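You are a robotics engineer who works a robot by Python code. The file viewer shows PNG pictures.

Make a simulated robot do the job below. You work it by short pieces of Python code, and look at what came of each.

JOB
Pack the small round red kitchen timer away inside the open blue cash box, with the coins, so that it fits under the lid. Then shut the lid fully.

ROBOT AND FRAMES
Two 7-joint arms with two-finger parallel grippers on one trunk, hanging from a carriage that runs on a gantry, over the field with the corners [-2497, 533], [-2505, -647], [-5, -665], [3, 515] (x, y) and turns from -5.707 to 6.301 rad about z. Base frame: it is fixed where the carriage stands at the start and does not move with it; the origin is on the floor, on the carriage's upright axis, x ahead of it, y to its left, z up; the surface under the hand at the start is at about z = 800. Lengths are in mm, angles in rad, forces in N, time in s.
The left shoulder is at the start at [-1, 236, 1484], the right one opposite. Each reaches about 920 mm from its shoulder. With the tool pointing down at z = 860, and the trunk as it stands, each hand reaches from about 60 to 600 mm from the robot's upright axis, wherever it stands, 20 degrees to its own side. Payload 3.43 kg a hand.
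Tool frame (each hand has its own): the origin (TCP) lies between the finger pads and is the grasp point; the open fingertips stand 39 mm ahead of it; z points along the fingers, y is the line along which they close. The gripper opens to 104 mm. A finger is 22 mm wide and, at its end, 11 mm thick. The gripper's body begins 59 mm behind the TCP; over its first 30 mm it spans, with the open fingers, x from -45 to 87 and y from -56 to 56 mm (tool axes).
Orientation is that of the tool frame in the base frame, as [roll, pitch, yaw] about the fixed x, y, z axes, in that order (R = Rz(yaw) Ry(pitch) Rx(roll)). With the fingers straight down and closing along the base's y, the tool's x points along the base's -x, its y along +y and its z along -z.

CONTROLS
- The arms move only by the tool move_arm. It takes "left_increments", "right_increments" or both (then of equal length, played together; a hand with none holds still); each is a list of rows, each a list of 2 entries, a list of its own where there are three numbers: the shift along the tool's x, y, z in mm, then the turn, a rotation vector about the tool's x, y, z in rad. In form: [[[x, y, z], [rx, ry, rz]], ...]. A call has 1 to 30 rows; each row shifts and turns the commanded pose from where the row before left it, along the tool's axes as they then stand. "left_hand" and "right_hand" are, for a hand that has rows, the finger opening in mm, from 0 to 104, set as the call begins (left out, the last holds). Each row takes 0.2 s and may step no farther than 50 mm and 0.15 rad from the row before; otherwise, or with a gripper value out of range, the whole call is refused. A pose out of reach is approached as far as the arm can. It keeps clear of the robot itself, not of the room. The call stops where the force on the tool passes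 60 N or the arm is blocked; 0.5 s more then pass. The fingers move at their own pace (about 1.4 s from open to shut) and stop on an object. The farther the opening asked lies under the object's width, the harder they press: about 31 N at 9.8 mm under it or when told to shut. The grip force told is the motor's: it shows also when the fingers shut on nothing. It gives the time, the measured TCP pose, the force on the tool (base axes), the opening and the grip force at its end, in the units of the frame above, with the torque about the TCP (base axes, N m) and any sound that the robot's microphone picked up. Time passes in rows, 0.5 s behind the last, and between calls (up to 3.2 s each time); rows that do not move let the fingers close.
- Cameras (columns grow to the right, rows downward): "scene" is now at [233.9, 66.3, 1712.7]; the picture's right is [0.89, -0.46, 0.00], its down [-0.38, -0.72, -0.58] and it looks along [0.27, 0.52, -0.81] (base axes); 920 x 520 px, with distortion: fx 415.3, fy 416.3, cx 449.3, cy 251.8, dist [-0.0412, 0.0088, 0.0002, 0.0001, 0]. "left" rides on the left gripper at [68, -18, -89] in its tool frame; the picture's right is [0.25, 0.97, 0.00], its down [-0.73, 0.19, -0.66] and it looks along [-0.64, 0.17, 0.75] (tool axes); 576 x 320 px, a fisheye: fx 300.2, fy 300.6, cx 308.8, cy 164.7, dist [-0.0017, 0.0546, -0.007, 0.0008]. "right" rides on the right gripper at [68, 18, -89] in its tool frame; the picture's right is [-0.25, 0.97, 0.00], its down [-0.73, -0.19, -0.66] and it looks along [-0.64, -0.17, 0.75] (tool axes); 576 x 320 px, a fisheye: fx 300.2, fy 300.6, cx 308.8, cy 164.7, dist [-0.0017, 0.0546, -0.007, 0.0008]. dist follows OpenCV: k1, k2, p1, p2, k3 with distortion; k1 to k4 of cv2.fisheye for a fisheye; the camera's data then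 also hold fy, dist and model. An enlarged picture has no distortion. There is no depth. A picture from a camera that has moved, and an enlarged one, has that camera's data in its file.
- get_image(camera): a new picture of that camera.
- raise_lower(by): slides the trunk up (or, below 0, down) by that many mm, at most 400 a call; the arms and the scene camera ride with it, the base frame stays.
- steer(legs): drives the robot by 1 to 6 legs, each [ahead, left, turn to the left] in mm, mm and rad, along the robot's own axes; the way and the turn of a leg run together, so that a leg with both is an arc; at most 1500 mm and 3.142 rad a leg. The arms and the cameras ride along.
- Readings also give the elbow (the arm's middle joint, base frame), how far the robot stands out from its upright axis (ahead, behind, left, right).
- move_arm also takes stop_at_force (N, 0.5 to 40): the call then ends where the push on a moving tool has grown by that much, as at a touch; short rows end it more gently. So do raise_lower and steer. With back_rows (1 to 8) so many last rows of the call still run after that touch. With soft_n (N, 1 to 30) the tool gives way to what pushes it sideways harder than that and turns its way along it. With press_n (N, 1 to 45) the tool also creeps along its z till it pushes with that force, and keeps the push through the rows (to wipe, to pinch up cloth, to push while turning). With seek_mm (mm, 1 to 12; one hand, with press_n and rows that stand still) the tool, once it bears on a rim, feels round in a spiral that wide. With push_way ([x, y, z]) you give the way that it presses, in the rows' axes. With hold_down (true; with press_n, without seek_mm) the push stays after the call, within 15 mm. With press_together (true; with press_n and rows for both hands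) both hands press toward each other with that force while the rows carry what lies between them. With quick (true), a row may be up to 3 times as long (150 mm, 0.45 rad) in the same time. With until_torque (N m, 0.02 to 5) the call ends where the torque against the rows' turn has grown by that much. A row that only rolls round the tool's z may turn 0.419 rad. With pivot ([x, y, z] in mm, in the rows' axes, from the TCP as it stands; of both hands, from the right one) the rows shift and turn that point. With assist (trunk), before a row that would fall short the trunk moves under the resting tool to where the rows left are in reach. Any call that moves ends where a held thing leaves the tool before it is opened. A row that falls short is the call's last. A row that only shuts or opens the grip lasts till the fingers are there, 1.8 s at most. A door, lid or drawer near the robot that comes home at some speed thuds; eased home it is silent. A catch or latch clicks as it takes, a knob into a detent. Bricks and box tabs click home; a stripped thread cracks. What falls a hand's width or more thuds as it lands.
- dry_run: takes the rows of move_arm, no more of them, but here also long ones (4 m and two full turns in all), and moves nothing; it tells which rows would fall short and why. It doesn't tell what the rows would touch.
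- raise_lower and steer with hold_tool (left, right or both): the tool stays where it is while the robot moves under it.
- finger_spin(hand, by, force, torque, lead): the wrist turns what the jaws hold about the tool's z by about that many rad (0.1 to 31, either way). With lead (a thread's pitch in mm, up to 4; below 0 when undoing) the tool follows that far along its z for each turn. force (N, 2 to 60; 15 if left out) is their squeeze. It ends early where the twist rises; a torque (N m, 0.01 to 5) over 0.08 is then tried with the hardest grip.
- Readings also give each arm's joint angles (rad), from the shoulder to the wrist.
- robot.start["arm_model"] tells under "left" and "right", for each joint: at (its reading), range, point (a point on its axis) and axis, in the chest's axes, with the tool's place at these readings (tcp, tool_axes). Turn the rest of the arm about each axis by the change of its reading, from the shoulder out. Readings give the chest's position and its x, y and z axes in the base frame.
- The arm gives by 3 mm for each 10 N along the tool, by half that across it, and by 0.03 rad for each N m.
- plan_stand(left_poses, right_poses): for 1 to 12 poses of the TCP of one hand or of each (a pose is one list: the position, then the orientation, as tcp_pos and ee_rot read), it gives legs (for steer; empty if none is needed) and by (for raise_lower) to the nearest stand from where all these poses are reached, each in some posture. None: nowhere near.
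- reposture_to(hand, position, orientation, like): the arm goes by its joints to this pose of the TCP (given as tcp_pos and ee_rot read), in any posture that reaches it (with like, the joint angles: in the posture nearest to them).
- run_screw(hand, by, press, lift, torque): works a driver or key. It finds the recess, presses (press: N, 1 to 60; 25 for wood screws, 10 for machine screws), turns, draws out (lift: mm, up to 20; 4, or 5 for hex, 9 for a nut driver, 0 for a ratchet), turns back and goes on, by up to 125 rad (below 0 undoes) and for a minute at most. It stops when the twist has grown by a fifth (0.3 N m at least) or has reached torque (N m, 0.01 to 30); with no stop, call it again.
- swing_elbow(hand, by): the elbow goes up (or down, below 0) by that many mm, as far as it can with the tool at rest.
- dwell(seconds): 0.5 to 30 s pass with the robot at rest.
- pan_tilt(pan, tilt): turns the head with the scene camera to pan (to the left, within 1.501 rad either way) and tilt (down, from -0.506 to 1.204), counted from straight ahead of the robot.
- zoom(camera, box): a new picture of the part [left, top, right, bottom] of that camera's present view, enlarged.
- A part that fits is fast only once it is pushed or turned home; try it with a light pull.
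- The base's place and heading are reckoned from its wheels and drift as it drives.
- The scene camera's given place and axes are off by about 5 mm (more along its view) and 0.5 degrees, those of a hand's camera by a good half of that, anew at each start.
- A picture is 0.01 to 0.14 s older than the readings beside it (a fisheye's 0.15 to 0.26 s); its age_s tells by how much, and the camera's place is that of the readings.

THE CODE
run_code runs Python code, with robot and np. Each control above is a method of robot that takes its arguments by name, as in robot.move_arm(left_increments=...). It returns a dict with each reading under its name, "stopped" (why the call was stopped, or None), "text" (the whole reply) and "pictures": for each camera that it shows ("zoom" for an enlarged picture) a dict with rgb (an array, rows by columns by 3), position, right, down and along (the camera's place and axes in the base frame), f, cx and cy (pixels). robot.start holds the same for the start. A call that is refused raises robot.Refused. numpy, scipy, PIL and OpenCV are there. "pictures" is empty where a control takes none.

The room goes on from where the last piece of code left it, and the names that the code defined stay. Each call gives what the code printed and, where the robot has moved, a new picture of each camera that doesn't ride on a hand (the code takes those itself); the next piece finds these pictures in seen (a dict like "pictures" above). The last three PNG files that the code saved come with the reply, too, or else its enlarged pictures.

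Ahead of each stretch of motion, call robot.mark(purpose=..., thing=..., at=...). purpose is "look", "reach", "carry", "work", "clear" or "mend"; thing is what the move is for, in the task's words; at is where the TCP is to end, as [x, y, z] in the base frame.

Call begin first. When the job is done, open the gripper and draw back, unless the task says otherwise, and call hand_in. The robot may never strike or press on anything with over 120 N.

Request:
begin()

```text
The code runs in /workdir/runs/start0.
time_s: 0.0
left_tcp_pos: [304.1, 425.5, 1177.0]
left_ee_rot: [-3.141, -0.001, 3.14]
left_contact_force: [-0.4, -0.6, -0.4]
left_moment: [0.01, 0.02, -0.02]
left_gripper_width: 103.8
left_finger_force: 0.1
left_joint angles: [0.559, -0.794, 1.372, 1.456, 1.932, 2.766, 1.374]
left_elbow: [2.9, 237.2, 1256.1]
right_tcp_pos: [547.3, 46.9, 1216.9]
right_ee_rot: [-3.141, 0.001, -3.141]
right_contact_force: [0.3, -1.1, -0.8]
right_moment: [0.0, 0.02, 0.0]
right_gripper_width: 104.0
right_finger_force: 0.1
right_joint angles: [-0.476, 0.916, -0.176, 1.309, 1.892, 2.812, 2.368]
right_elbow: [236.0, -115.6, 1293.4]
trunk travel left (down, up): [-578.0, 62.0]
robot x, y, heading: [5.3, 1.3, -0.003]
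stands out: [611.0, 188.0, 492.0, 331.0]
chest position: [-0.8, 0.4, 1485.4]
chest axes: [[1.0, 0.0, 0.0], [0.0, 1.0, 0.0], [0.0, 0.0, 1.0]]
head pan, tilt: [1.091, 0.951]
at 0 s; pictures: scene
```

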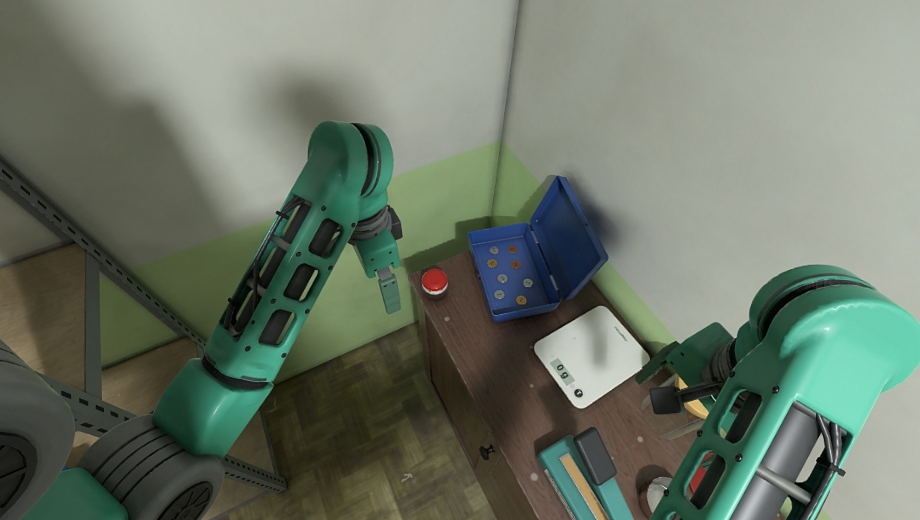

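```python
import numpy as np, cv2
from PIL import Image
print(robot.start.keys())
print({k:v for k,v in robot.start['pictures']['scene'].items() if k!='rgb'})
print(robot.start['arm_model'])
z=robot.zoom(camera='scene',box=[400,160,630,340])
print(z['text'])
Z0=z['pictures']['zoom']
print({k:v for k,v in Z0.items() if k!='rgb'},Z0['rgb'].shape)
Image.fromarray(Z0['rgb']).save('z0.png')
l=robot.get_image(camera='left'); L0=l['pictures']['left']; Image.fromarray(L0['rgb']).save('l0.png')
r=robot.get_image(camera='right'); R0=r['pictures']['right']; Image.fromarray(R0['rgb']).save('r0.png')
print({k:v for k,v in L0.items() if k!='rgb'})
print({k:v for k,v in R0.items() if k!='rgb'})
```

```text
dict_keys(['stopped', 'text', 'time_s', 'left_tcp_pos', 'left_ee_rot', 'left_contact_force', 'left_moment', 'left_gripper_width', 'left_finger_force', 'left_joint angles', 'left_elbow', 'right_tcp_pos', 'right_ee_rot', 'right_contact_force', 'right_moment', 'right_gripper_width', 'right_finger_force', 'right_joint angles', 'right_elbow', 'trunk travel left (down, up)', 'robot x, y, heading', 'stands out', 'chest position', 'chest axes', 'head pan, tilt', 'pictures', 'arm_model'])
{'position': array([ 233.9,   66.3, 1712.7]), 'right': array([ 0.8871, -0.4615,  0.    ]), 'down': array([-0.3757, -0.7222, -0.5807]), 'along': array([ 0.268 ,  0.5151, -0.8141]), 'f': 415.3, 'cx': 449.3, 'cy': 251.8, 'fy': 416.3, 'dist': array([-0.0412,  0.0088,  0.0002,  0.0001,  0.    ]), 'model': 'radial', 'age_s': 0.037}
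{'left': {'at': [0.55868, -0.79343, 1.372, 1.45648, 1.93278, 2.76722, 1.3741], 'range': [[-1.8675, 1.8675], [-1.15192, 2.16421], [-0.45379, 1.65806], [0.03491, 2.56563], [-2.86234, 2.86234], [-2.86234, 2.86234], [-3.00197, 3.00197]], 'point': [[0.0, 235.9, 102.8], [0.0, 235.9, 0.0], [-97.7, 174.8, -113.4], [3.9, 238.3, -228.3], [109.5, 304.4, -207.9], [303.7, 425.7, -93.2], [303.7, 425.7, -163.2]], 'axis': [[0.0, 0.0, 1.0], [0.53, -0.848, 0.0], [0.53, -0.848, 0.0], [0.53, -0.848, 0.0], [-0.7583, -0.4739, -0.4477], [-0.8492, -0.1691, 0.5002], [0.0, 0.0, 1.0]], 'slides': [False, False, False, False, False, False, False], 'tcp': [303.7, 425.7, -307.7], 'tool_axes': [[-1.0, 0.0001, 0.0], [0.0001, 1.0, 0.0], [0.0, 0.0, -1.0]]}, 'right': {'at': [-0.47682, 0.91682, -0.1768, 1.3083, 1.89141, 2.81242, 2.36824], 'range': [[-1.8675, 1.8675], [-1.15192, 2.16421], [-0.45379, 1.65806], [0.03491, 2.56563], [-2.86234, 2.86234], [-2.86234, 2.86234], [-3.00197, 3.00197]], 'point': [[0.0, -235.9, 102.8], [0.0, -235.9, 0.0], [114.0, -177.0, -98.4], [235.5, -114.3, -192.5], [345.9, -57.2, -170.4], [548.0, 47.2, -52.7], [548.0, 47.2, -122.7]], 'axis': [[0.0, 0.0, -1.0], [0.4589, -0.8885, 0.0], [0.4589, -0.8885, 0.0], [0.4589, -0.8885, 0.0], [0.7891, 0.4076, 0.4596], [0.605, 0.6197, -0.5], [0.0001, 0.0002, -1.0]], 'slides': [False, False, False, False, False, False, False], 'tcp': [548.0, 47.2, -267.2], 'tool_axes': [[-1.0, 0.0001, -0.0001], [0.0001, 1.0, 0.0002], [0.0001, 0.0002, -1.0]]}}
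2.85 times; it has an f, cx and cy of its own
{'position': array([ 233.9,   66.3, 1712.7]), 'right': array([ 0.8871, -0.4615,  0.    ]), 'down': array([-0.3757, -0.7222, -0.5807]), 'along': array([ 0.268 ,  0.5151, -0.8141]), 'f': 1185.6, 'cx': 270.1, 'cy': 263.9, 'age_s': 0.037} (518, 920, 3)
{'position': array([ 235.2,  408.3, 1264.1]), 'right': array([-2.536e-01,  9.673e-01, -9.000e-04]), 'down': array([0.7292, 0.1918, 0.6568]), 'along': array([ 0.6356,  0.166 , -0.7541]), 'f': 300.2, 'cx': 308.8, 'cy': 164.7, 'fy': 300.6, 'dist': array([-0.0017,  0.0546, -0.007 ,  0.0008]), 'model': 'fisheye', 'age_s': 0.222}
{'position': array([ 479.5,   64.6, 1306.2]), 'right': array([2.531e-01, 9.675e-01, 9.000e-04]), 'down': array([ 0.7299, -0.1915,  0.6562]), 'along': array([ 0.635 , -0.1654, -0.7546]), 'f': 300.2, 'cx': 308.8, 'cy': 164.7, 'fy': 300.6, 'dist': array([-0.0017,  0.0546, -0.007 ,  0.0008]), 'model': 'fisheye', 'age_s': 0.164}
at 0 s; pictures: z0.png, l0.png, r0.png
```

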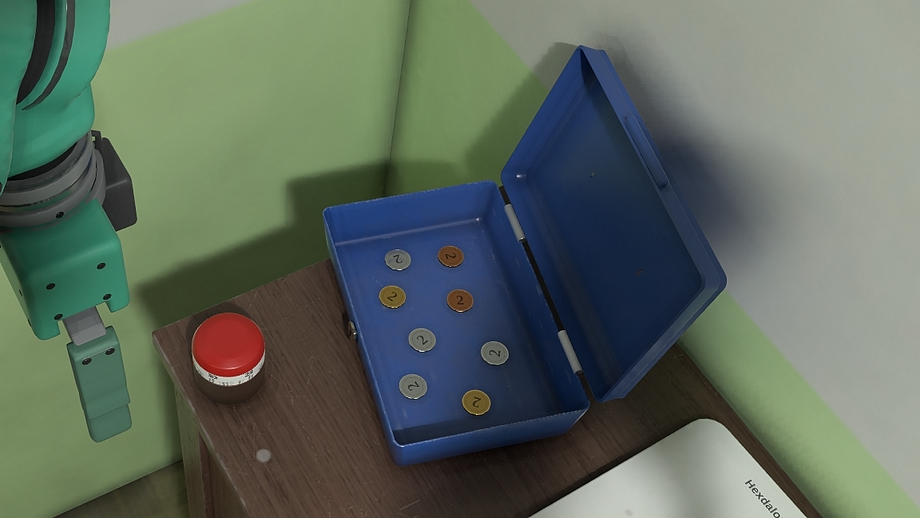

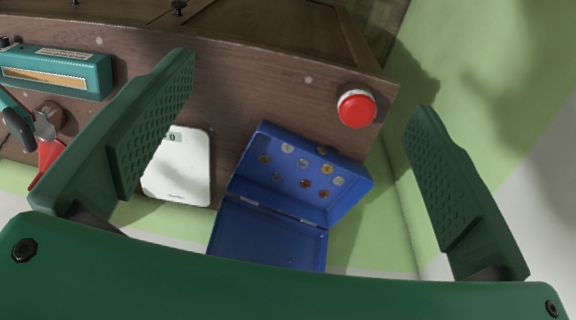

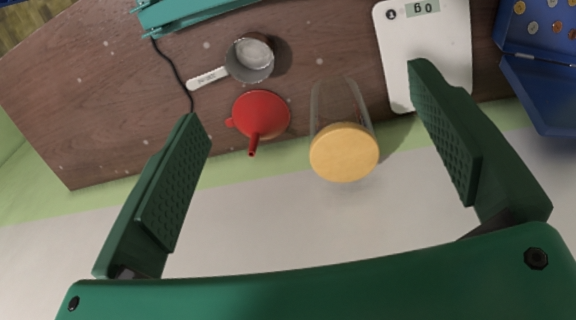

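```python
def zm(cam,box,name):
    z=robot.zoom(camera=cam,box=box); Z=z['pictures']['zoom']
    Image.fromarray(Z['rgb']).save(name); print(name,z['text'],Z['rgb'].shape,Z['f'],Z['cx'],Z['cy'])
    return Z
Z1=zm('scene',[395,255,485,305],'z1.png')
ZL1=zm('left',[190,70,420,280],'zl1.png')
ZL2=zm('left',[310,70,410,140],'zl2.png')
```

```text
z1.png 10.21 times; it has an f, cx and cy of its own (518, 920, 3) 4240.0 555.5 -28.5
zl1.png 2.26 times; it has an f, cx and cy of its own (576, 576, 3) 679.6 298.3 260.0
zl2.png 5.35 times; it has an f, cx and cy of its own (576, 576, 3) 1607.5 -6.7 626.1
at 0 s; pictures: z1.png, zl1.png, zl2.png
```

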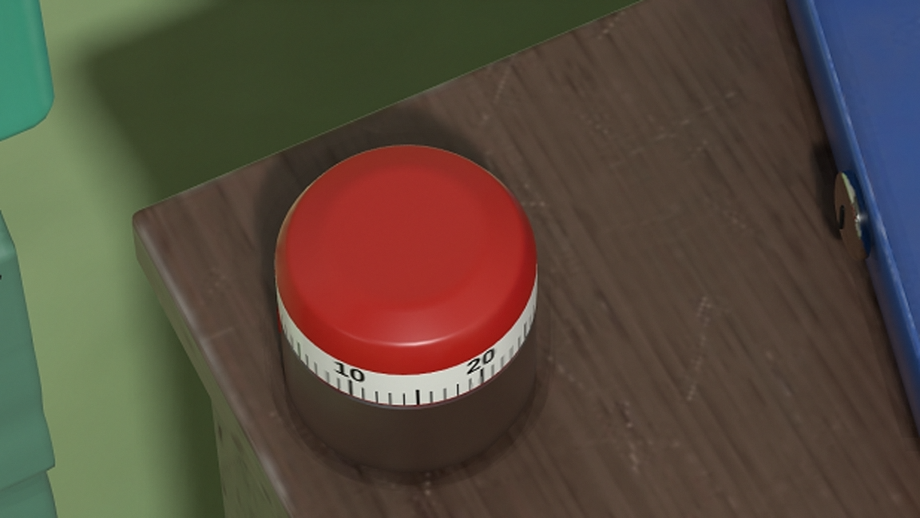

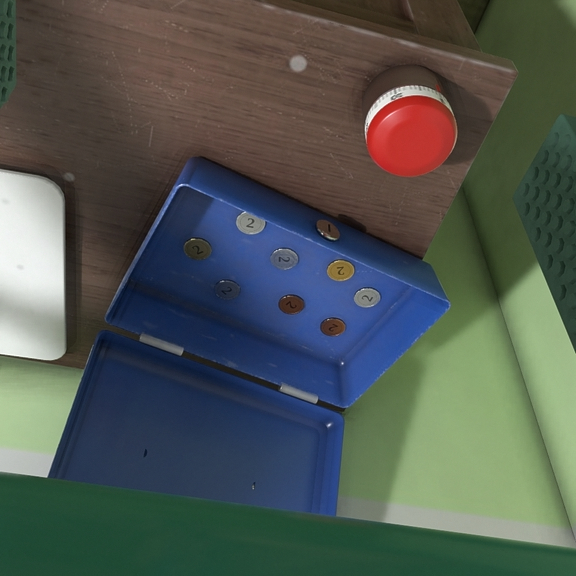

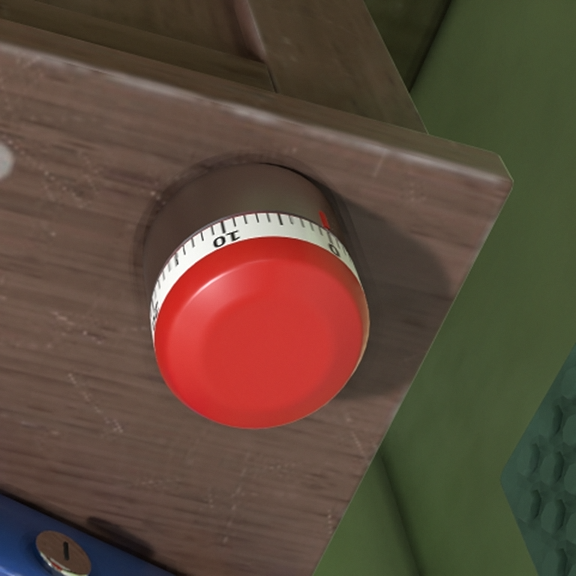

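```python
def ray(P,u,v):
    m=P.get('model')
    if m=='fisheye':
        K=np.array([[P['f'],0,P['cx']],[0,P['fy'],P['cy']],[0,0,1]])
        x,y=cv2.fisheye.undistortPoints(np.array([[[u,v]]],float),K,np.array(P['dist'],float)).ravel()
    elif m=='radial':
        K=np.array([[P['f'],0,P['cx']],[0,P['fy'],P['cy']],[0,0,1]])
        x,y=cv2.undistortPoints(np.array([[[u,v]]],float),K,np.array(P['dist'],float)).ravel()
    else:
        x,y=(u-P['cx'])/P['f'],(v-P['cy'])/P.get('fy',P['f'])
    d=x*P['right']+y*P['down']+P['along']
    return np.array(P['position'],float),d/np.linalg.norm(d)
def proj(P,X):
    X=np.atleast_2d(np.array(X,float))-P['position']
    c=np.stack([X@P['right'],X@P['down'],X@P['along']],1)
    m=P.get('model')
    if m in('fisheye','radial'):
        K=np.array([[P['f'],0,P['cx']],[0,P['fy'],P['cy']],[0,0,1]])
        if m=='fisheye': return cv2.fisheye.projectPoints(c[None],np.zeros(3),np.zeros(3),K,np.array(P['dist'],float))[0].reshape(-1,2)
        return cv2.projectPoints(c,np.zeros(3),np.zeros(3),K,np.array(P['dist'],float))[0].reshape(-1,2)
    return np.stack([P['cx']+P['f']*c[:,0]/c[:,2],P['cy']+P['f']*c[:,1]/c[:,2]],1)
def tri(*obs):
    A=np.zeros((3,3));b=np.zeros(3);rs=[ray(*o) for o in obs]
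    for o,d in rs:
        M=np.eye(3)-np.outer(d,d);A+=M;b+=M@o
    X=np.linalg.solve(A,b)
    return X.round(1),[round(float(np.linalg.norm(np.cross(X-o,d))),1) for o,d in rs]
def onz(P,u,v,z):
    o,d=ray(P,u,v);return (o+d*(z-o[2])/d[2]).round(1)
pts={'tablecorner':((Z1,134,214),(ZL2,511,181)),
'spot':((Z0,263.5,456),(ZL1,298,63)),
'timer top':((Z1,405,240),(ZL2,260,354)),
'lock':((Z1,845,214),(ZL2,63,553)),
'c1':((Z0,397.5,259),(ZL1,367,297)),
'c2':((Z0,451,256),(ZL1,333,326)),
'c3':((Z0,392,296),(ZL1,340.5,270)),
'c4':((Z0,460,300),(ZL1,291,304)),
'c5':((Z0,421.5,339),(ZL1,284.5,258)),
'c6':((Z0,494.5,352),(ZL1,227,288)),
'c7':((Z0,412.5,386),(ZL1,250,222)),
'c8':((Z0,476,402),(ZL1,197,249)),
'rim FL':((Z0,324,210),(ZL1,450,304)),
'rim FR':((Z0,399,446),(ZL1,181,184)),
'rim BR':((Z0,588,406),(ZL1,106,320)),
'rim BL':((Z0,496,183),(ZL1,345,407)),
'hingeL':((Z0,515,222),(ZL1,299,394)),
'hingeR':((Z0,569,351),(ZL1,161,345)),
}
for k,v in pts.items(): print(k,tri(*v))
Z2=zm('scene',[520,165,620,305],'z2.png')
Z3=zm('scene',[460,215,580,330],'z3.png')
ZR1=zm('right',[470,0,576,150],'zr1.png')
```

```text
tablecorner (array([397.3, 603.7, 834.9]), [1.0, 1.0])
spot (array([432.5, 459.2, 823.3]), [0.8, 0.8])
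timer top (array([439.6, 536.3, 888.5]), [0.5, 0.5])
lock (array([543.9, 512.7, 855.9]), [0.8, 0.8])
c1 (array([631.3, 576.2, 827.1]), [1.1, 1.1])
c2 (array([678.8, 558.6, 823.4]), [1.0, 1.0])
c3 (array([605.6, 543.3, 827.7]), [0.9, 0.9])
c4 (array([658.6, 512.6, 825.5]), [0.8, 0.8])
c5 (array([606. , 493.4, 825.9]), [0.7, 0.7])
c6 (array([656.2, 453.2, 823.4]), [1.3, 1.3])
c7 (array([573.9, 456.3, 827.5]), [0.3, 0.3])
c8 (array([614.3, 419. , 826.1]), [0.0, 0.0])
rim FL (array([580.2, 626.4, 873.1]), [1.3, 1.3])
rim FR (array([520.9, 397.4, 868.4]), [0.3, 0.3])
rim BR (array([673.5, 357. , 869.2]), [0.3, 0.3])
rim BL (array([739.1, 586.4, 866.8]), [0.3, 0.3])
hingeL (array([726.1, 537.8, 871.1]), [0.7, 0.7])
hingeR (array([688.9, 405.2, 872.5]), [0.1, 0.1])
z2.png 3.68 times; it has an f, cx and cy of its own (518, 920, 3) 1526.8 13.3 320.9
z3.png 4.49 times; it has an f, cx and cy of its own (518, 920, 3) 1863.8 141.1 165.6
zr1.png 2.52 times; it has an f, cx and cy of its own (576, 576, 3) 757.9 -438.0 616.8
at 0 s; pictures: z2.png, z3.png, zr1.png
```

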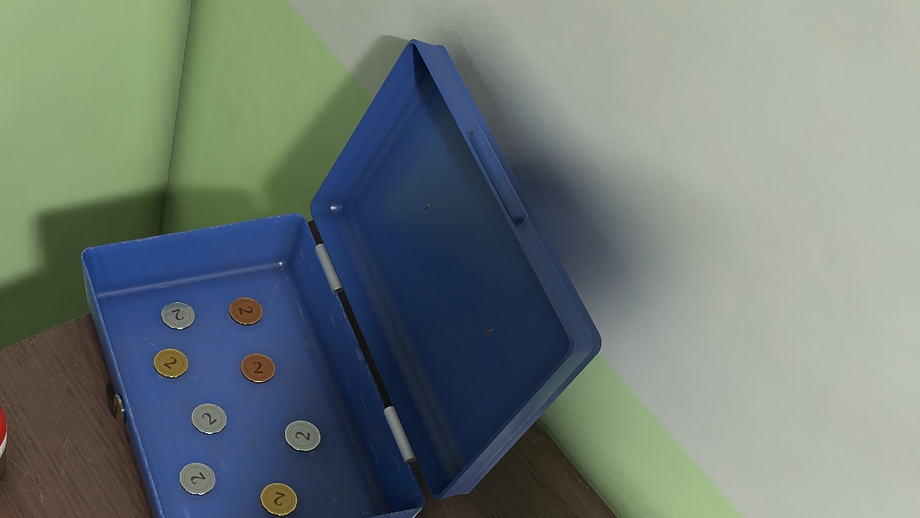

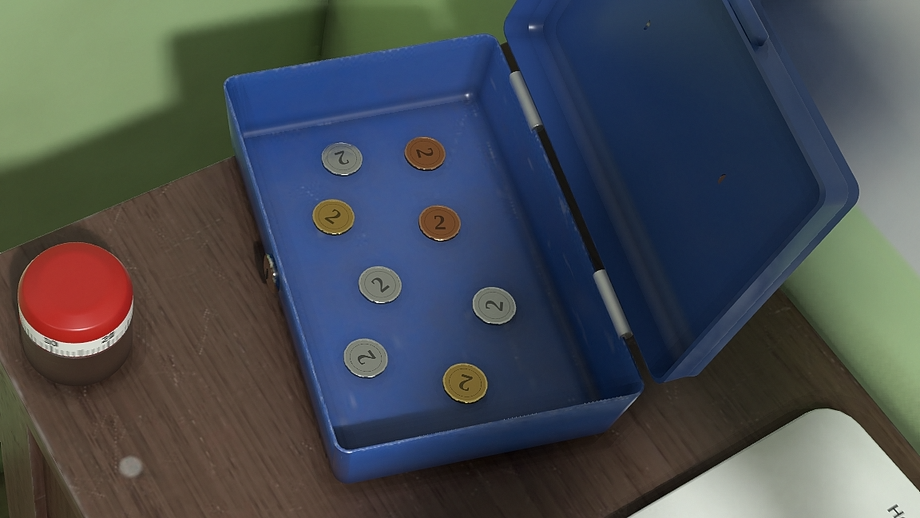

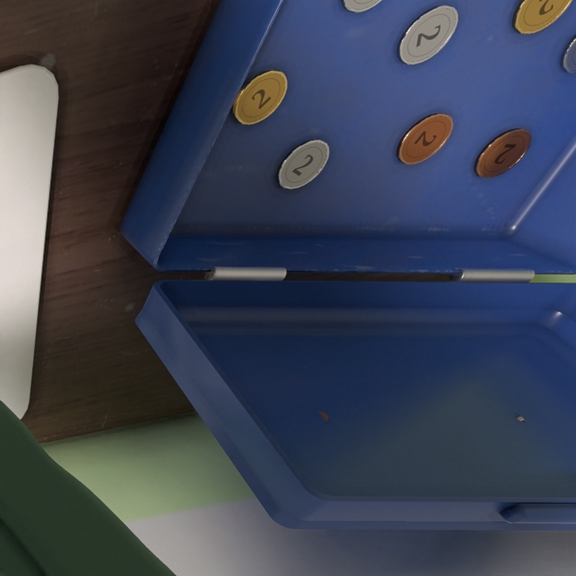

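```python
from scipy.optimize import least_squares
from scipy.spatial.transform import Rotation as Rot
obs={k:list(v) for k,v in pts.items()}
obs['c8'].append((ZR1,261,97.5)); obs['c6'].append((ZR1,303.5,164)); obs['c5'].append((ZR1,429,35)); obs['c4'].append((ZR1,426,139)); obs['c2'].append((ZR1,503,153))
obs['hingeR'].append((ZR1,250,274)); obs['hingeL'].append((ZR1,498,276))
obs['rivR']=[(Z2,489.5,331.5),(ZL1,145.5,453),(ZR1,324,416)]
obs['rivL']=[(Z2,428,206.5),(ZL1,254,486),(ZR1,520.5,419)]
for k,v in obs.items():
    if len(v)==3: print(k,tri(*v),tri(v[0],v[2]),tri(v[1],v[2]))
ZL3=zm('left',[0,20,230,220],'zl3.png')
ZR2=zm('right',[360,0,576,150],'zr2.png')
Z4=zm('scene',[500,295,680,500],'z4.png')
```

```text
c2 (array([693.1, 565.3, 806.6]), [6.4, 2.5, 4.3]) (array([702.2, 582.1, 785.6]), [3.5, 3.5]) (array([697.1, 564.3, 804.9]), [0.6, 0.6])
c4 (array([673. , 518.2, 808.1]), [6.8, 2.6, 4.7]) (array([683.1, 536. , 783.7]), [3.6, 3.6]) (array([677.3, 516.9, 806.3]), [0.8, 0.8])
c5 (array([620. , 499. , 806.7]), [7.0, 2.9, 4.6]) (array([628.8, 517.6, 780.4]), [3.1, 3.1]) (array([623.9, 497.4, 805.1]), [0.9, 0.9])
c6 (array([669.5, 456.5, 807.5]), [6.8, 2.8, 4.8]) (array([682. , 475.4, 778.2]), [3.1, 3.1]) (array([673.6, 454.7, 805.4]), [1.3, 1.3])
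c8 (array([627.3, 421.6, 809. ]), [7.1, 2.6, 5.0]) (array([638.7, 440.4, 776.4]), [3.0, 3.0]) (array([631.7, 419.9, 806.9]), [0.8, 0.8])
hingeL (array([739.7, 542.7, 858.3]), [6.3, 1.9, 4.6]) (array([748.5, 555.9, 842.2]), [4.4, 4.4]) (array([744.6, 542.4, 856.4]), [0.6, 0.6])
hingeR (array([701.8, 406.7, 859.8]), [6.9, 1.9, 5.4]) (array([715.1, 422.3, 833.5]), [4.4, 4.4]) (array([707.2, 405.4, 857.4]), [0.7, 0.7])
rivR (array([754.4, 410.9, 935. ]), [6.0, 1.7, 4.7]) (array([765.3, 422.1, 918.4]), [4.3, 4.3]) (array([759.7, 410. , 933.1]), [0.2, 0.2])
rivL (array([781.8, 511.3, 935.3]), [6.3, 1.7, 4.9]) (array([790. , 521.6, 923.2]), [4.9, 4.9]) (array([787.7, 511.3, 933.4]), [0.1, 0.1])
zl3.png 1.38 times; it has an f, cx and cy of its own (576, 576, 3) 415.4 688.2 392.1
zr2.png 1.67 times; it has an f, cx and cy of its own (576, 576, 3) 500.9 -86.6 504.1
z4.png 2.46 times; it has an f, cx and cy of its own (518, 920, 3) 1021.0 106.9 -106.2
at 0 s; pictures: zl3.png, zr2.png, z4.png
```

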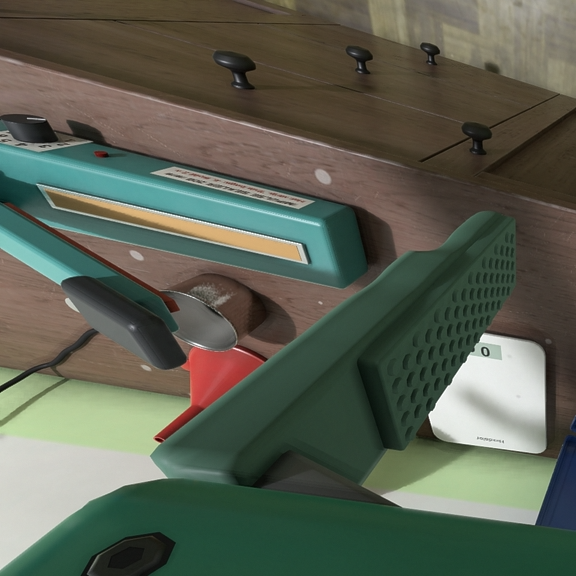

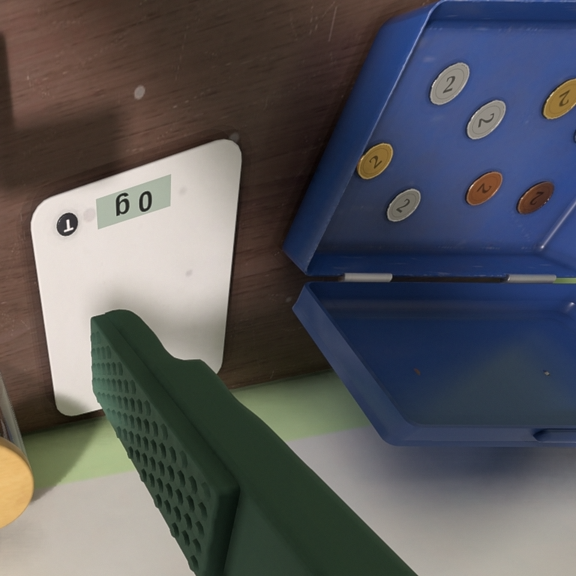

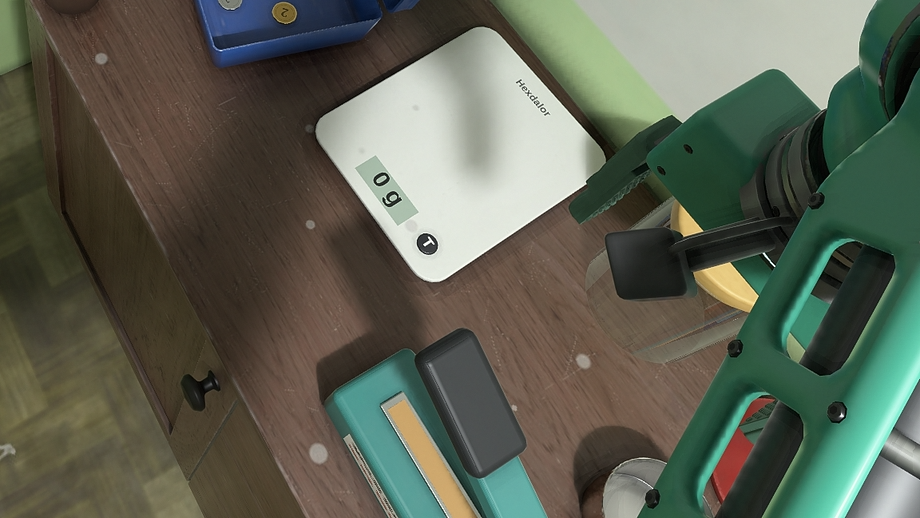

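```python
obs['c7'].append((ZR2,449.5,83.5)); obs['c3'].append((ZR2,561,99))
obs['sp2']=[(Z4,309.5,129),(ZL1,69,177),(ZR2,234,136)]
obs['sp3']=[(Z4,310,225),(ZR2,139.5,92.5)]
obs['T']=[(Z4,427.5,244),(ZR2,68,224)]
obs['sp4']=[(Z4,318,454),(ZL3,323,177)]
obs['sp5']=[(Z4,584,361),(ZL3,136,254)]
obs['spot'].append((Z4,101,59))
def camid(P):
    p=P['position']
    return int(np.argmin([np.linalg.norm(p-q['position']) for q in (Z0,L0,R0)]))
def corr(P,e):
    Q=dict(P);R=Rot.from_rotvec(e[3:]).as_matrix()
    Q['position']=P['position']+e[:3]
    for k in('right','down','along'):Q[k]=R@P[k]
    return Q
use=[k for k in obs if k not in('timer top','sp5')]
X0=np.array([tri(*obs[k])[0] for k in use])
def res(p):
    E=p[:18].reshape(3,6);X=p[18:].reshape(-1,3);r=[]
    for k,x in zip(use,X):
        w=0.0025 if k.startswith('rim') or k in('tablecorner','lock') else 0.0008
        for P,u,v in obs[k]:
            r+=list((proj(corr(P,E[camid(P)]),x)[0]-[u,v])/P['f']/w)
    for i,s in enumerate((1,.6,.6)):
        r+=list(E[i,:3]/(3.5*s))+list(E[i,3:]/(0.006*s))
    # coins level, table points level
    zc=[x[2] for k,x in zip(use,X) if k[0]=='c'];r+=list((np.array(zc)-np.mean(zc))/0.5)
    zt=[x[2] for k,x in zip(use,X) if k.startswith('sp')];r+=list((np.array(zt)-np.mean(zt))/0.5)
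    return np.array(r)
s=least_squares(res,np.r_[np.zeros(18),X0.ravel()],x_scale='jac')
E=s.x[:18].reshape(3,6);print(s.cost);print(E.round(4))
for k,x in zip(use,s.x[18:].reshape(-1,3)):print(k,x.round(1))
def C(P): return corr(P,E[camid(P)])
print('timer top',tri(*[(C(P),u,v) for P,u,v in obs['timer top']]))
```

```text
22.877247208872184
[[ 2.0364e+00 -1.1452e+00  9.1710e-01 -4.8000e-03 -4.6000e-03 -0.0000e+00]
 [ 5.5740e-01  3.3620e-01 -1.1226e+00  2.5000e-03  6.0000e-04 -9.0000e-04]
 [-1.2903e+00  7.5900e-02  7.9220e-01  1.1000e-03  3.3000e-03  1.4000e-03]]
tablecorner [410.5 620.5 798.5]
spot [442.6 463.1 802.2]
lock [557.1 517.8 837. ]
c1 [647.1 583.2 808. ]
c2 [693.  563.5 807.9]
c3 [621.  548.6 807.4]
c4 [673.7 517.2 808.3]
c5 [620.4 497.4 807.9]
c6 [670.2 455.2 807.8]
c7 [588.  459.5 808.1]
c8 [628.6 420.9 808.3]
rim FL [594.  634.9 855.9]
rim FR [532.  398.3 852.4]
rim BR [686.7 356.4 856.1]
rim BL [754.5 592.  853.5]
hingeL [740.4 541.8 858.8]
hingeR [703.9 406.1 858.7]
rivR [756.5 410.5 933.7]
rivL [783.6 510.9 934.7]
sp2 [582.9 308.1 802.7]
sp3 [534.5 232.6 802.2]
T [608.1 169.1 822.6]
sp4 [437.5  79.9 802.2]
timer top (array([451.5, 544.4, 865.7]), [0.1, 0.1])
at 0 s; pictures: none, as the robot has not moved
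```

```python
Z5=zm('scene',[535,168,595,238],'z5.png')
Z6=zm('scene',[545,235,615,310],'z6.png')
ZR3=zm('right',[485,45,576,145],'zr3.png')
```

```text
z5.png 7.36 times; it has an f, cx and cy of its own (518, 920, 3) 3055.4 -395.2 619.1
z6.png 6.87 times; it has an f, cx and cy of its own (518, 920, 3) 2853.1 -442.5 115.9
zr3.png 3.25 times; it has an f, cx and cy of its own (576, 576, 3) 976.7 -646.0 597.2
at 0 s; pictures: z5.png, z6.png, zr3.png
```

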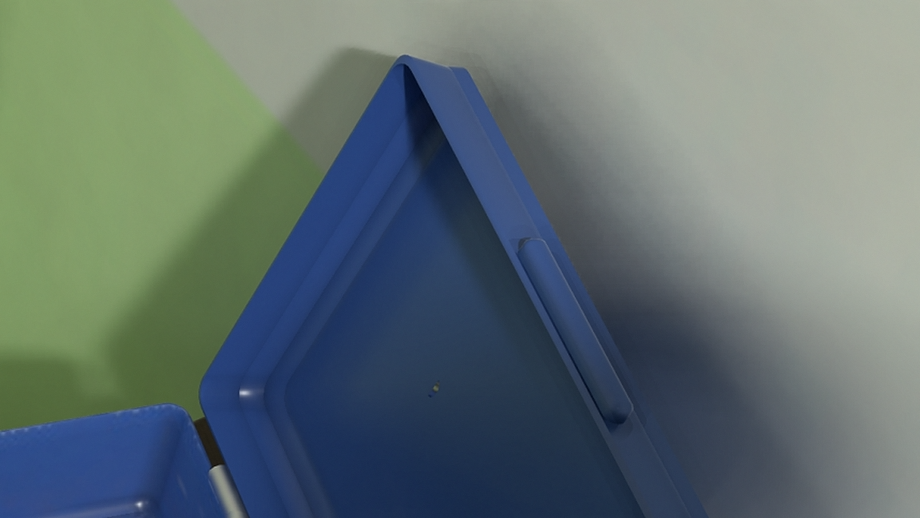

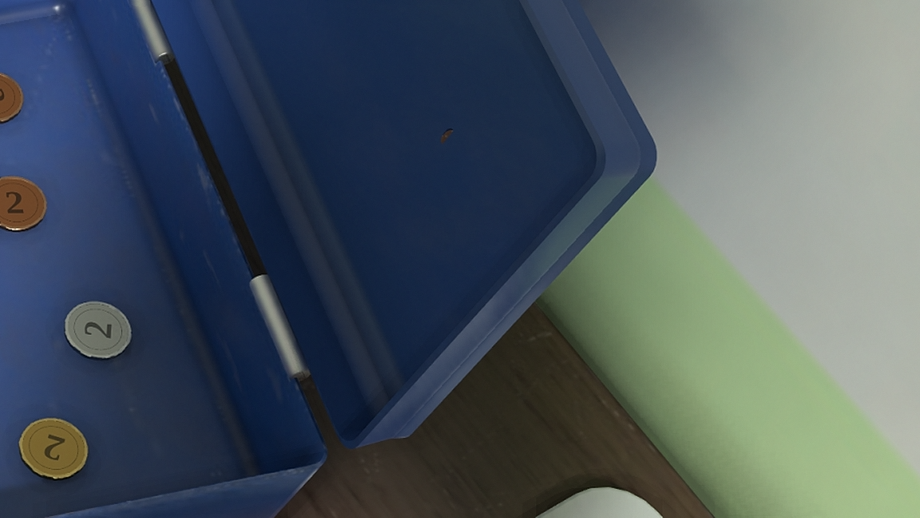

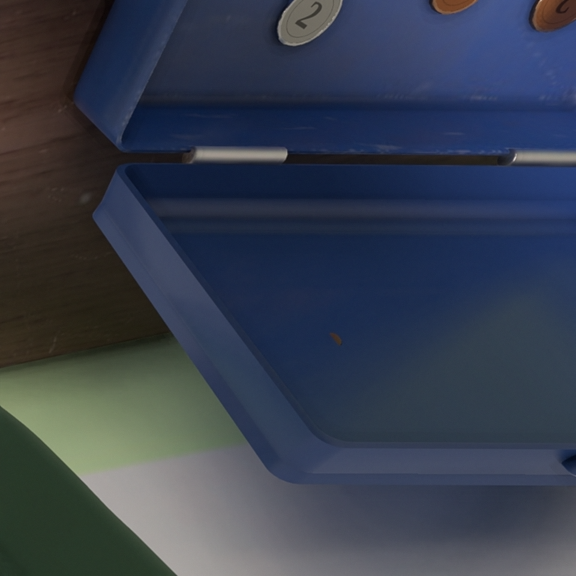

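```python
hL=np.array([740.4,541.8,858.8]);hR=np.array([703.9,406.1,858.7])
H=(hL+hR)/2; W=(hL-hR);W[2]=0;W/=np.linalg.norm(W); U=np.array([W[1],-W[0],0]);Zv=np.array([0,0,1.])
def tobox(X): X=np.array(X)-H; return np.array([X@U,X@W,X[2]]).round(1)
def frombox(u,w,z): return H+u*U+w*W+z*Zv
print(H,U,W,np.degrees(np.arctan2(U[1],U[0])))
for k,x in zip(use,s.x[18:].reshape(-1,3)):print(k,tobox(x))
def onw(P,u,v,w):
    o,d=ray(C(P),u,v);t=(w-(o-H)@W)/(d@W);return tobox(o+t*d)
print('lid inner corner R',tobox(tri((C(Z6),604,165),(C(ZR3),329,441))[0]),tri((C(Z6),604,165),(C(ZR3),329,441))[1])
print('lid outer corner R',tobox(tri((C(Z6),656,165),(C(ZR3),285,482))[0]))
print('lid base R',tobox(tri((C(Z6),347,446),(C(ZR3),120,167))[0]))
print('lid base R top',tobox(tri((C(Z6),408,437),(C(ZR3),93,216))[0]))
print('lip R end',tobox(tri((C(Z5),622,421),(C(ZR1),501,514))[0]))
for w in(120,124):
  print('tip L',onw(Z5,402,56,w),onw(Z5,452,67,w),onw(Z5,467,69,w-8),onw(Z5,200,395,w))
# timer fit
def circ(c,r,z,n=360):
    a=np.linspace(0,2*np.pi,n,endpoint=False);return np.stack([c[0]+r*np.cos(a),c[1]+r*np.sin(a),np.full(n,z)],1)
def fitc(items,p0):
    def f(p):
        r=[]
        for P,pp in items:
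            for u,v in pp:
                o,d=ray(C(P),u,v);X=o+d*(p[3]-o[2])/d[2];r.append(np.hypot(*(X[:2]-p[:2]))-p[2])
        return r
    q=least_squares(f,p0);return q.x.round(1),np.round(q.fun,1)
print('band top',fitc([(Z1,[(278,285),(300,338),(350,367),(408,375),(470,357),(515,322),(537,275)]),(ZL2,[(156,325),(175,278),(215,247),(262,237),(310,246),(350,272)])],[451,544,31,850]))
print('band bot',fitc([(Z1,[(282,325),(310,372),(352,396),(418,405),(484,383),(525,340)]),(ZL2,[(151,310),(172,255),(222,219),(277,212),(327,229)])],[451,544,31,840]))
print('base',fitc([(Z1,[(290,400),(330,448),(415,472),(490,450),(528,410)]),(ZL2,[(148,235),(190,178),(255,163),(305,175)])],[451,544,31,805]))
```

```text
[722.15 473.95 858.75] [ 0.96567757 -0.25974378  0.        ] [0.25974378 0.96567757 0.        ] -15.054859647562292
tablecorner [-339.    60.5  -60.2]
spot [-267.1  -83.1  -56.5]
lock [-170.8   -0.6  -21.7]
c1 [-100.8   86.   -50.8]
c2 [-51.4  78.9 -50.8]
c3 [-117.1   45.8  -51.4]
c4 [-58.   29.2 -50.5]
c5 [-104.3   -3.8  -50.9]
c6 [-45.3 -31.6 -50.9]
c7 [-125.8  -48.8  -50.6]
c8 [-76.5 -75.6 -50.5]
rim FL [-165.5  122.1   -2.8]
rim FR [-163.9 -122.4   -6.3]
rim BR [  -3.7 -122.8   -2.7]
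rim BL [  0.6 122.4  -5.3]
hingeL [ 0.  70.3  0. ]
hingeR [ -0.  -70.2  -0.1]
rivR [ 49.7 -52.3  75. ]
rivL [49.8 51.7 76. ]
sp2 [ -91.4 -196.3  -56. ]
sp3 [-118.5 -281.8  -56.5]
T [ -31.  -324.1  -36.2]
sp4 [-172.5 -454.5  -56.5]
lid inner corner R [  45.6 -123.3  160.9] [0.2, 0.2]
lid outer corner R [  63.6 -124.8  158. ]
lid base R [   4.9 -121.3    1.5]
lid base R top [  26.1 -122.8    2. ]
lip R end [ 55.1 -32.7 159.1]
tip L [ 43.9 120.  162.9] [ 63.1 120.  154.1] [ 63.4 112.  160.8] [  3.6 120.    3.1]
tip L [ 46.5 124.  158.5] [ 65.8 124.  149.7] [ 66.1 116.  156.4] [  5.9 124.   -2.2]
band top (array([451.7, 545.7,  30.9, 853.5]), array([-0.5,  0.9,  0.1, -0.2, -0.7, -0. ,  0.7, -0.7,  0.4,  0.6, -0.1,
       -0.7,  0.1]))
band bot (array([452.6, 547.3,  31.3, 836.5]), array([-0.2,  0.2, -0.2, -0.2, -0.1,  0.1, -0. ,  0.2,  0.3, -0.1,  0.1]))
base (array([453.8, 548.2,  31.9, 802.6]), array([ 0.1, -0.1, -0.3,  0.1,  0.1, -0.4,  0.8, -0.4,  0. ]))
at 0 s; pictures: none, as the robot has not moved
```

```python
S0=robot.start['pictures']['scene']
print('left wall foot',[onz(C(S0),u,v,0) for u,v in[(277,384),(340,353),(410,323)]])
print('shelf foot',onz(C(S0),286,488,0))
# green/white boundary on the left wall & back wall
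def onplane(P,u,v,ax,val):
    o,d=ray(C(P),u,v);return (o+d*(val-o[ax])/d[ax]).round(1)
yl=np.mean([onz(C(S0),u,v,0)[1] for u,v in[(277,384),(340,353),(410,323)]])
print('green top',[onplane(S0,u,v,1,yl) for u,v in[(140,268),(420,168),(502,142)]])
print('corner line',[onplane(S0,u,v,1,yl) for u,v in[(519,5),(510,80),(494,215)]])
print('table back edge',[onz(C(Z6),u,v,802) for u,v in[(537,300),(715,515)]],onz(C(R0),72,190,802))
print('table left edge',[onz(C(ZL1),u,v,802) for u,v in[(517,70),(425,258)]], onz(C(Z3),234,157,802))
print('jar lid',tri((C(R0),344,152),(C(Z4),745,255)))
print('sealer knob',tri((C(Z4),468,402),(C(ZL3),125,320)))
for zz in (0,400,800,1200): print('shelf post',zz,onz(C(S0),160,308,zz), onz(C(S0),2,162,zz))
from scipy.spatial.transform import Rotation as Rot
def pose(p,R): return list(np.round(p,1))+list(Rot.from_matrix(R).as_euler('xyz'))
def Rtool(phi,side):
    # phi: fingers' dip below the level, pointing to the box's back; side: camera at side*W
    z=np.cos(phi)*U-np.sin(phi)*Zv; x=side*W; y=np.cross(z,x); return np.stack([x,y,z],1)
for side in(1,-1):
    ps=[pose([453,547,852],Rtool(np.pi/2,side)),pose(frombox(-91,26,0),Rtool(np.pi/2,side)),pose(frombox(-91,26,90),Rtool(np.pi/2,side)),
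        pose(frombox(45,0,175),Rtool(1.3,side)),pose(frombox(-90,0,180),Rtool(1.0,side)),pose(frombox(-190,0,40),Rtool(.8,side))]
    r=robot.plan_stand(left_poses=ps);print(side,r['text'])
```

```text
left wall foot [array([-139.8,  871.1,    0. ]), array([139.2, 880.7,   0. ]), array([467.7, 871.8,   0. ])]
shelf foot [-208.8  477.4    0. ]
green top [array([-169.9,  874.5,  895.1]), array([569.4, 874.5, 893.7]), array([843.2, 874.5, 882.9])]
corner line [array([ 839. ,  874.5, 1279.8]), array([ 841.9,  874.5, 1090.3]), array([852.3, 874.5, 538. ])]
table back edge [array([827.8, 393.1, 802. ]), array([826.9, 292.1, 802. ])] [ 816.7 -766.5  802. ]
table left edge [array([407.9, 618.1, 802. ]), array([593.3, 620.4, 802. ])] [592.4 616.8 802. ]
jar lid (array([ 722.2,   45.1, 1002.8]), [3.6, 3.6])
sealer knob (array([ 492.5,   56.2, 1002.4]), [1.6, 1.6])
shelf post 0 [-544.6 1473.8    0. ] [-1345.6  3014.9     0. ]
shelf post 400 [-362.4 1145.   400. ] [-976.5 2326.4  400. ]
shelf post 800 [-180.2  816.2  800. ] [-607.3 1637.8  800. ]
shelf post 1200 [   2.   487.4 1200. ] [-238.1  949.3 1200. ]
1 legs: [[1.1, 152.6, 0.0], [0.0, 0.0, -0.524]]
by: -300.0
-1 legs: [[1.1, 152.6, 0.0], [0.0, 0.0, -0.524]]
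by: -300.0
at 0 s; pictures: scene
```

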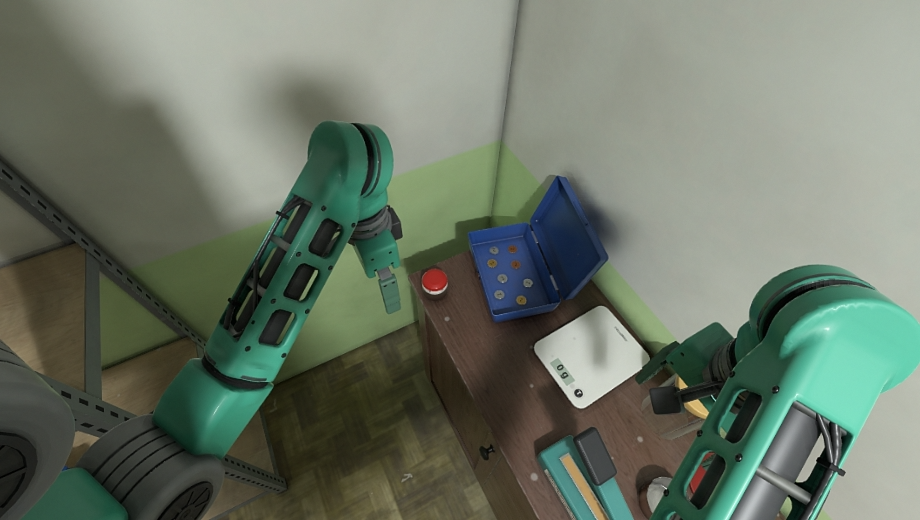

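```python
AM=robot.start['arm_model']['left']
at=np.array(AM['at']);rng=np.array(AM['range']);PT=np.array(AM['point']);AX=np.array(AM['axis']);AX/=np.linalg.norm(AX,axis=1)[:,None]
def fk(q,allp=False):
    R=np.eye(3);t=np.zeros(3);ps=[]
    for i in range(7):
        ps.append(R@PT[i]+t)
        Ri=Rot.from_rotvec(AX[i]*(q[i]-at[i])).as_matrix();ti=PT[i]-Ri@PT[i]
        t=R@ti+t;R=R@Ri
    p=R@np.array(AM['tcp'])+t;Rt=R@np.array(AM['tool_axes']).T
    return (p,Rt,ps) if allp else (p,Rt)
def ik(p,R,q0,st):
    x,y,h,zc=st;Rc=Rot.from_euler('z',h).as_matrix()
    pc=Rc.T@(np.array(p)-[x,y,zc]);Rr=Rc.T@R
    def f(q):
        a,b=fk(q);return np.r_[(a-pc),300*Rot.from_matrix(Rr.T@b).as_rotvec(),0.5*(q-q0)]
    s=least_squares(f,np.clip(q0,rng[:,0]+1e-3,rng[:,1]-1e-3),bounds=(rng[:,0],rng[:,1]))
    return s.x,np.linalg.norm(s.fun[:6])
def interp(p0,R0_,p1,R1,n):
    rv=Rot.from_matrix(R0_.T@R1).as_rotvec()
    return [(p0+(p1-p0)*k/n,R0_@Rot.from_rotvec(rv*k/n).as_matrix()) for k in range(1,n+1)]
def sim(st,way,q=at,n=5,verbose=True):
    x,y,h,zc=st;Rc=Rot.from_euler('z',h).as_matrix();p,R=fk(q);p=Rc@p+[x,y,zc];R=Rc@R
    for p1,R1 in way:
        worst=0
        for a,b in interp(p,R,np.array(p1,float),R1,n):
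            q,e=ik(a,b,q,st);worst=max(worst,e)
        p,R=np.array(p1,float),R1
        ps=fk(q,True)[2]
        if verbose: print('  ',np.round(p),q.round(2),'err',round(worst,1),'reach',round(np.linalg.norm(ps[5]-ps[1])))
for st in [(5,285,-0.42,1385),(5,330,-0.6,1405)]:
  for side in(1,-1):
    print(st,side)
    way=[([453,547,980],Rtool(np.pi/2,side)),([453,547,852],Rtool(np.pi/2,side)),(frombox(-91,26,90),Rtool(np.pi/2,side)),(frombox(-91,26,0),Rtool(np.pi/2,side)),(frombox(-60,0,230),Rtool(1.4,side)),
        (frombox(45,0,175),Rtool(1.3,side)),(frombox(-90,0,180),Rtool(1.0,side)),(frombox(-190,0,40),Rtool(.8,side))]
    sim(st,way)
```

```text
(5, 285, -0.42, 1385) 1
   [453. 547. 980.] [ 0.55 -0.84  1.25  1.39  2.32  2.27  0.36] err 0.0 reach 403
   [453. 547. 852.] [ 0.55 -0.69  0.98  1.25  2.55  1.87  0.58] err 0.0 reach 477
   [641. 523. 949.] [0.46 0.05 0.89 0.73 2.44 2.07 0.57] err 0.0 reach 584
   [641. 523. 859.] [0.46 0.15 0.68 0.66 2.58 1.79 0.71] err 0.0 reach 624
   [ 664.  490. 1089.] [0.42 0.02 1.11 0.83 2.37 2.26 0.51] err 0.0 reach 535
   [ 766.  462. 1034.] [0.38 0.45 0.7  0.61 2.64 1.81 0.78] err 0.0 reach 626
   [ 635.  497. 1039.] [ 0.48 -0.37  0.93  1.38  2.81  1.68  0.76] err 0.0 reach 454
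   [539. 523. 899.] [ 0.44 -0.23 -0.23  2.15  2.86  1.17  1.01] err 56.6 reach 435
(5, 285, -0.42, 1385) -1
   [453. 547. 980.] [ 0.56  0.02 -0.23  2.26  1.85  2.86  3.  ] err 6.3 reach 404
   [453. 547. 852.] [ 0.63  0.06 -0.23  2.    2.    2.71  3.  ] err 86.4 reach 476
   [641. 523. 949.] [ 0.49  0.56 -0.23  1.6   1.84  2.86  3.  ] err 79.2 reach 569
   [641. 523. 859.] [ 0.5   0.52 -0.23  1.52  1.9   2.81  3.  ] err 130.4 reach 585
   [ 664.  490. 1089.] [ 0.45  0.65 -0.23  1.76  1.88  2.86  3.  ] err 107.4 reach 534
   [ 766.  462. 1034.] [ 0.42  0.82 -0.23  1.5   1.9   2.86  3.  ] err 135.3 reach 589
   [ 635.  497. 1039.] [ 0.54  0.45 -0.23  2.08  2.04  2.86  3.  ] err 129.4 reach 455
   [539. 523. 899.] [ 0.89  0.   -0.23  2.13  2.86  2.14  3.  ] err 177.6 reach 441
(5, 330, -0.6, 1405) 1
   [453. 547. 980.] [ 0.67 -0.95  1.16  1.55  2.37  2.19  0.46] err 0.0 reach 379
   [453. 547. 852.] [ 0.67 -0.78  0.9   1.37  2.58  1.8   0.68] err 0.0 reach 463
   [641. 523. 949.] [ 0.6  -0.11  0.91  0.88  2.44  2.07  0.61] err 0.0 reach 558
   [641. 523. 859.] [ 0.6  -0.01  0.71  0.78  2.58  1.79  0.75] err 0.0 reach 602
   [ 664.  490. 1089.] [ 0.55 -0.15  1.14  0.99  2.36  2.27  0.55] err 0.0 reach 503
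   [ 766.  462. 1034.] [0.52 0.25 0.78 0.76 2.61 1.84 0.81] err 0.0 reach 597
   [ 635.  497. 1039.] [ 0.61 -0.52  0.91  1.51  2.8   1.62  0.83] err 0.0 reach 428
   [539. 523. 899.] [ 0.54 -0.36 -0.23  2.17  2.86  1.01  1.16] err 51.0 reach 428
(5, 330, -0.6, 1405) -1
   [453. 547. 980.] [ 0.71 -0.09 -0.23  2.33  1.85  2.86  3.  ] err 25.3 reach 382
   [453. 547. 852.] [ 0.77 -0.03 -0.23  2.05  1.98  2.74  3.  ] err 102.9 reach 461
   [641. 523. 949.] [ 0.64  0.45 -0.23  1.7   1.84  2.86  3.  ] err 93.2 reach 548
   [641. 523. 859.] [ 0.64  0.44 -0.23  1.6   1.85  2.86  3.  ] err 133.9 reach 569
   [ 664.  490. 1089.] [ 0.6   0.53 -0.23  1.89  1.87  2.86  3.  ] err 111.2 reach 503
   [ 766.  462. 1034.] [ 0.57  0.73 -0.23  1.59  1.9   2.86  3.  ] err 133.1 reach 570
   [ 635.  497. 1039.] [ 0.69  0.35 -0.23  2.17  2.04  2.86  3.  ] err 134.4 reach 430
   [539. 523. 899.] [ 1.08 -0.1  -0.23  2.19  2.86  2.13  3.  ] err 187.0 reach 422
at 0 s; pictures: none, as the robot has not moved
```

```python
import itertools
def chk(st,phi):
    q=np.array([0.5,-0.3,0.5,1.4,2.6,1.6,0.8]);out=[]
    for p,R in [(frombox(-195,0,25),Rtool(phi,1)),(frombox(-215,0,70),Rtool(phi,1)),(frombox(-91,26,0),Rtool(np.pi/2,1)),(frombox(50,0,180),Rtool(1.45,1))]:
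        q2,e=ik(p,R,q,st);out.append((round(e,1),q2[4].round(2),q2[5].round(2),int(np.linalg.norm(fk(q2,True)[2][5]-fk(q2,True)[2][1]))))
    return out
for y,h,zc in itertools.product((200,300,400),(-0.42,-0.7),(1385,1300)):
    print(y,h,zc,[tuple(float(a) for a in b) for b in chk((5,y,h,zc),np.radians(58))])
```

```text
200 -0.42 1385 [(39.6, 2.86, 1.6, 467.0), (27.8, 2.86, 1.74, 429.0), (0.0, 2.55, 1.85, 632.0), (0.0, 2.52, 2.0, 660.0)]
200 -0.42 1300 [(12.8, 2.86, 1.82, 420.0), (0.0, 2.86, 1.94, 385.0), (0.0, 2.4, 2.14, 595.0), (0.0, 2.39, 2.23, 648.0)]
200 -0.7 1385 [(48.4, 2.86, 1.71, 441.0), (35.5, 2.86, 1.86, 404.0), (0.0, 2.52, 1.93, 593.0), (0.0, 2.43, 2.17, 609.0)]
200 -0.7 1300 [(19.7, 2.86, 1.92, 393.0), (4.9, 2.86, 2.05, 359.0), (0.0, 2.36, 2.2, 553.0), (0.0, 2.29, 2.39, 596.0)]
300 -0.42 1385 [(19.3, 2.86, 1.42, 452.0), (10.2, 2.86, 1.55, 410.0), (0.0, 2.54, 1.88, 623.0), (0.0, 2.5, 2.0, 659.0)]
300 -0.42 1300 [(0.0, 2.86, 1.62, 400.0), (0.0, 2.83, 1.72, 360.0), (0.0, 2.39, 2.16, 585.0), (0.0, 2.37, 2.23, 647.0)]
300 -0.7 1385 [(32.6, 2.86, 1.47, 416.0), (24.3, 2.86, 1.6, 373.0), (0.0, 2.5, 1.95, 577.0), (0.0, 2.41, 2.18, 603.0)]
300 -0.7 1300 [(8.9, 2.86, 1.71, 361.0), (0.0, 2.86, 1.82, 321.0), (0.0, 2.35, 2.23, 536.0), (0.0, 2.26, 2.4, 590.0)]
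400 -0.42 1385 [(0.0, 2.84, 1.26, 458.0), (0.0, 2.79, 1.39, 412.0), (0.0, 2.55, 1.86, 630.0), (0.0, 2.52, 1.93, 674.0)]
400 -0.42 1300 [(0.0, 2.74, 1.53, 403.0), (0.0, 2.68, 1.67, 362.0), (0.0, 2.4, 2.15, 592.0), (0.0, 2.39, 2.17, 662.0)]
400 -0.7 1385 [(3.0, 2.86, 1.29, 416.0), (0.0, 2.86, 1.35, 370.0), (0.0, 2.5, 1.95, 578.0), (0.0, 2.4, 2.15, 613.0)]
400 -0.7 1300 [(0.0, 2.8, 1.49, 356.0), (0.0, 2.75, 1.62, 312.0), (0.0, 2.34, 2.23, 537.0), (0.0, 2.25, 2.38, 601.0)]
at 0 s; pictures: none, as the robot has not moved
```

```python
for st in [(0,340,-0.42,1375),(0,350,-0.38,1375)]:
  for ph in(58,62,66):
    print(st,ph,[tuple(float(a) for a in b) for b in chk(st,np.radians(ph))])
last=dict(robot.start)
def cur(r=None):
    r=r or last
    return np.array(r['left_tcp_pos'],float),Rot.from_euler('xyz',r['left_ee_rot']).as_matrix()
def rows_from(p,R,poses):
    rows=[]
    for p1,R1 in poses:
        rows.append([[float(a) for a in R.T@(np.array(p1)-p)],[float(a) for a in Rot.from_matrix(R.T@R1).as_rotvec()]]);p,R=np.array(p1,float),R1
    return rows
def show(r):
    global last
    last=r
    print('stopped:',r['stopped'])
    print(r['text'])
def shot(cam,name=None):
    P=robot.get_image(camera=cam)['pictures'][cam]
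    if name: Image.fromarray(P['rgb']).save(name)
    return P
h=-0.42;net=np.array([-4,340.]);c,s_=np.cos(-h/2),np.sin(-h/2)
v=np.array([[c,-s_],[s_,c]])@net/(np.sin(h/2)/(h/2));print(v)
```

```text
(0, 340, -0.42, 1375) 58 [(6.3, 2.86, 1.4, 449.0), (0.0, 2.86, 1.49, 406.0), (0.0, 2.53, 1.9, 623.0), (0.0, 2.5, 1.99, 666.0)]
(0, 340, -0.42, 1375) 62 [(0.0, 2.86, 1.42, 454.0), (0.0, 2.81, 1.56, 411.0), (0.0, 2.53, 1.9, 623.0), (0.0, 2.5, 1.99, 666.0)]
(0, 340, -0.42, 1375) 66 [(0.0, 2.79, 1.53, 460.0), (0.0, 2.74, 1.67, 417.0), (0.0, 2.53, 1.9, 623.0), (0.0, 2.5, 1.99, 666.0)]
(0, 350, -0.38, 1375) 58 [(2.4, 2.86, 1.39, 457.0), (0.0, 2.86, 1.44, 413.0), (0.0, 2.54, 1.88, 632.0), (0.0, 2.52, 1.94, 677.0)]
(0, 350, -0.38, 1375) 62 [(0.0, 2.84, 1.42, 461.0), (0.0, 2.79, 1.55, 418.0), (0.0, 2.54, 1.88, 632.0), (0.0, 2.52, 1.94, 677.0)]
(0, 350, -0.38, 1375) 66 [(0.0, 2.78, 1.53, 467.0), (0.0, 2.73, 1.67, 424.0), (0.0, 2.54, 1.88, 632.0), (0.0, 2.52, 1.94, 677.0)]
[-75.3410264  334.14724389]
at 0 s; pictures: none, as the robot has not moved
```

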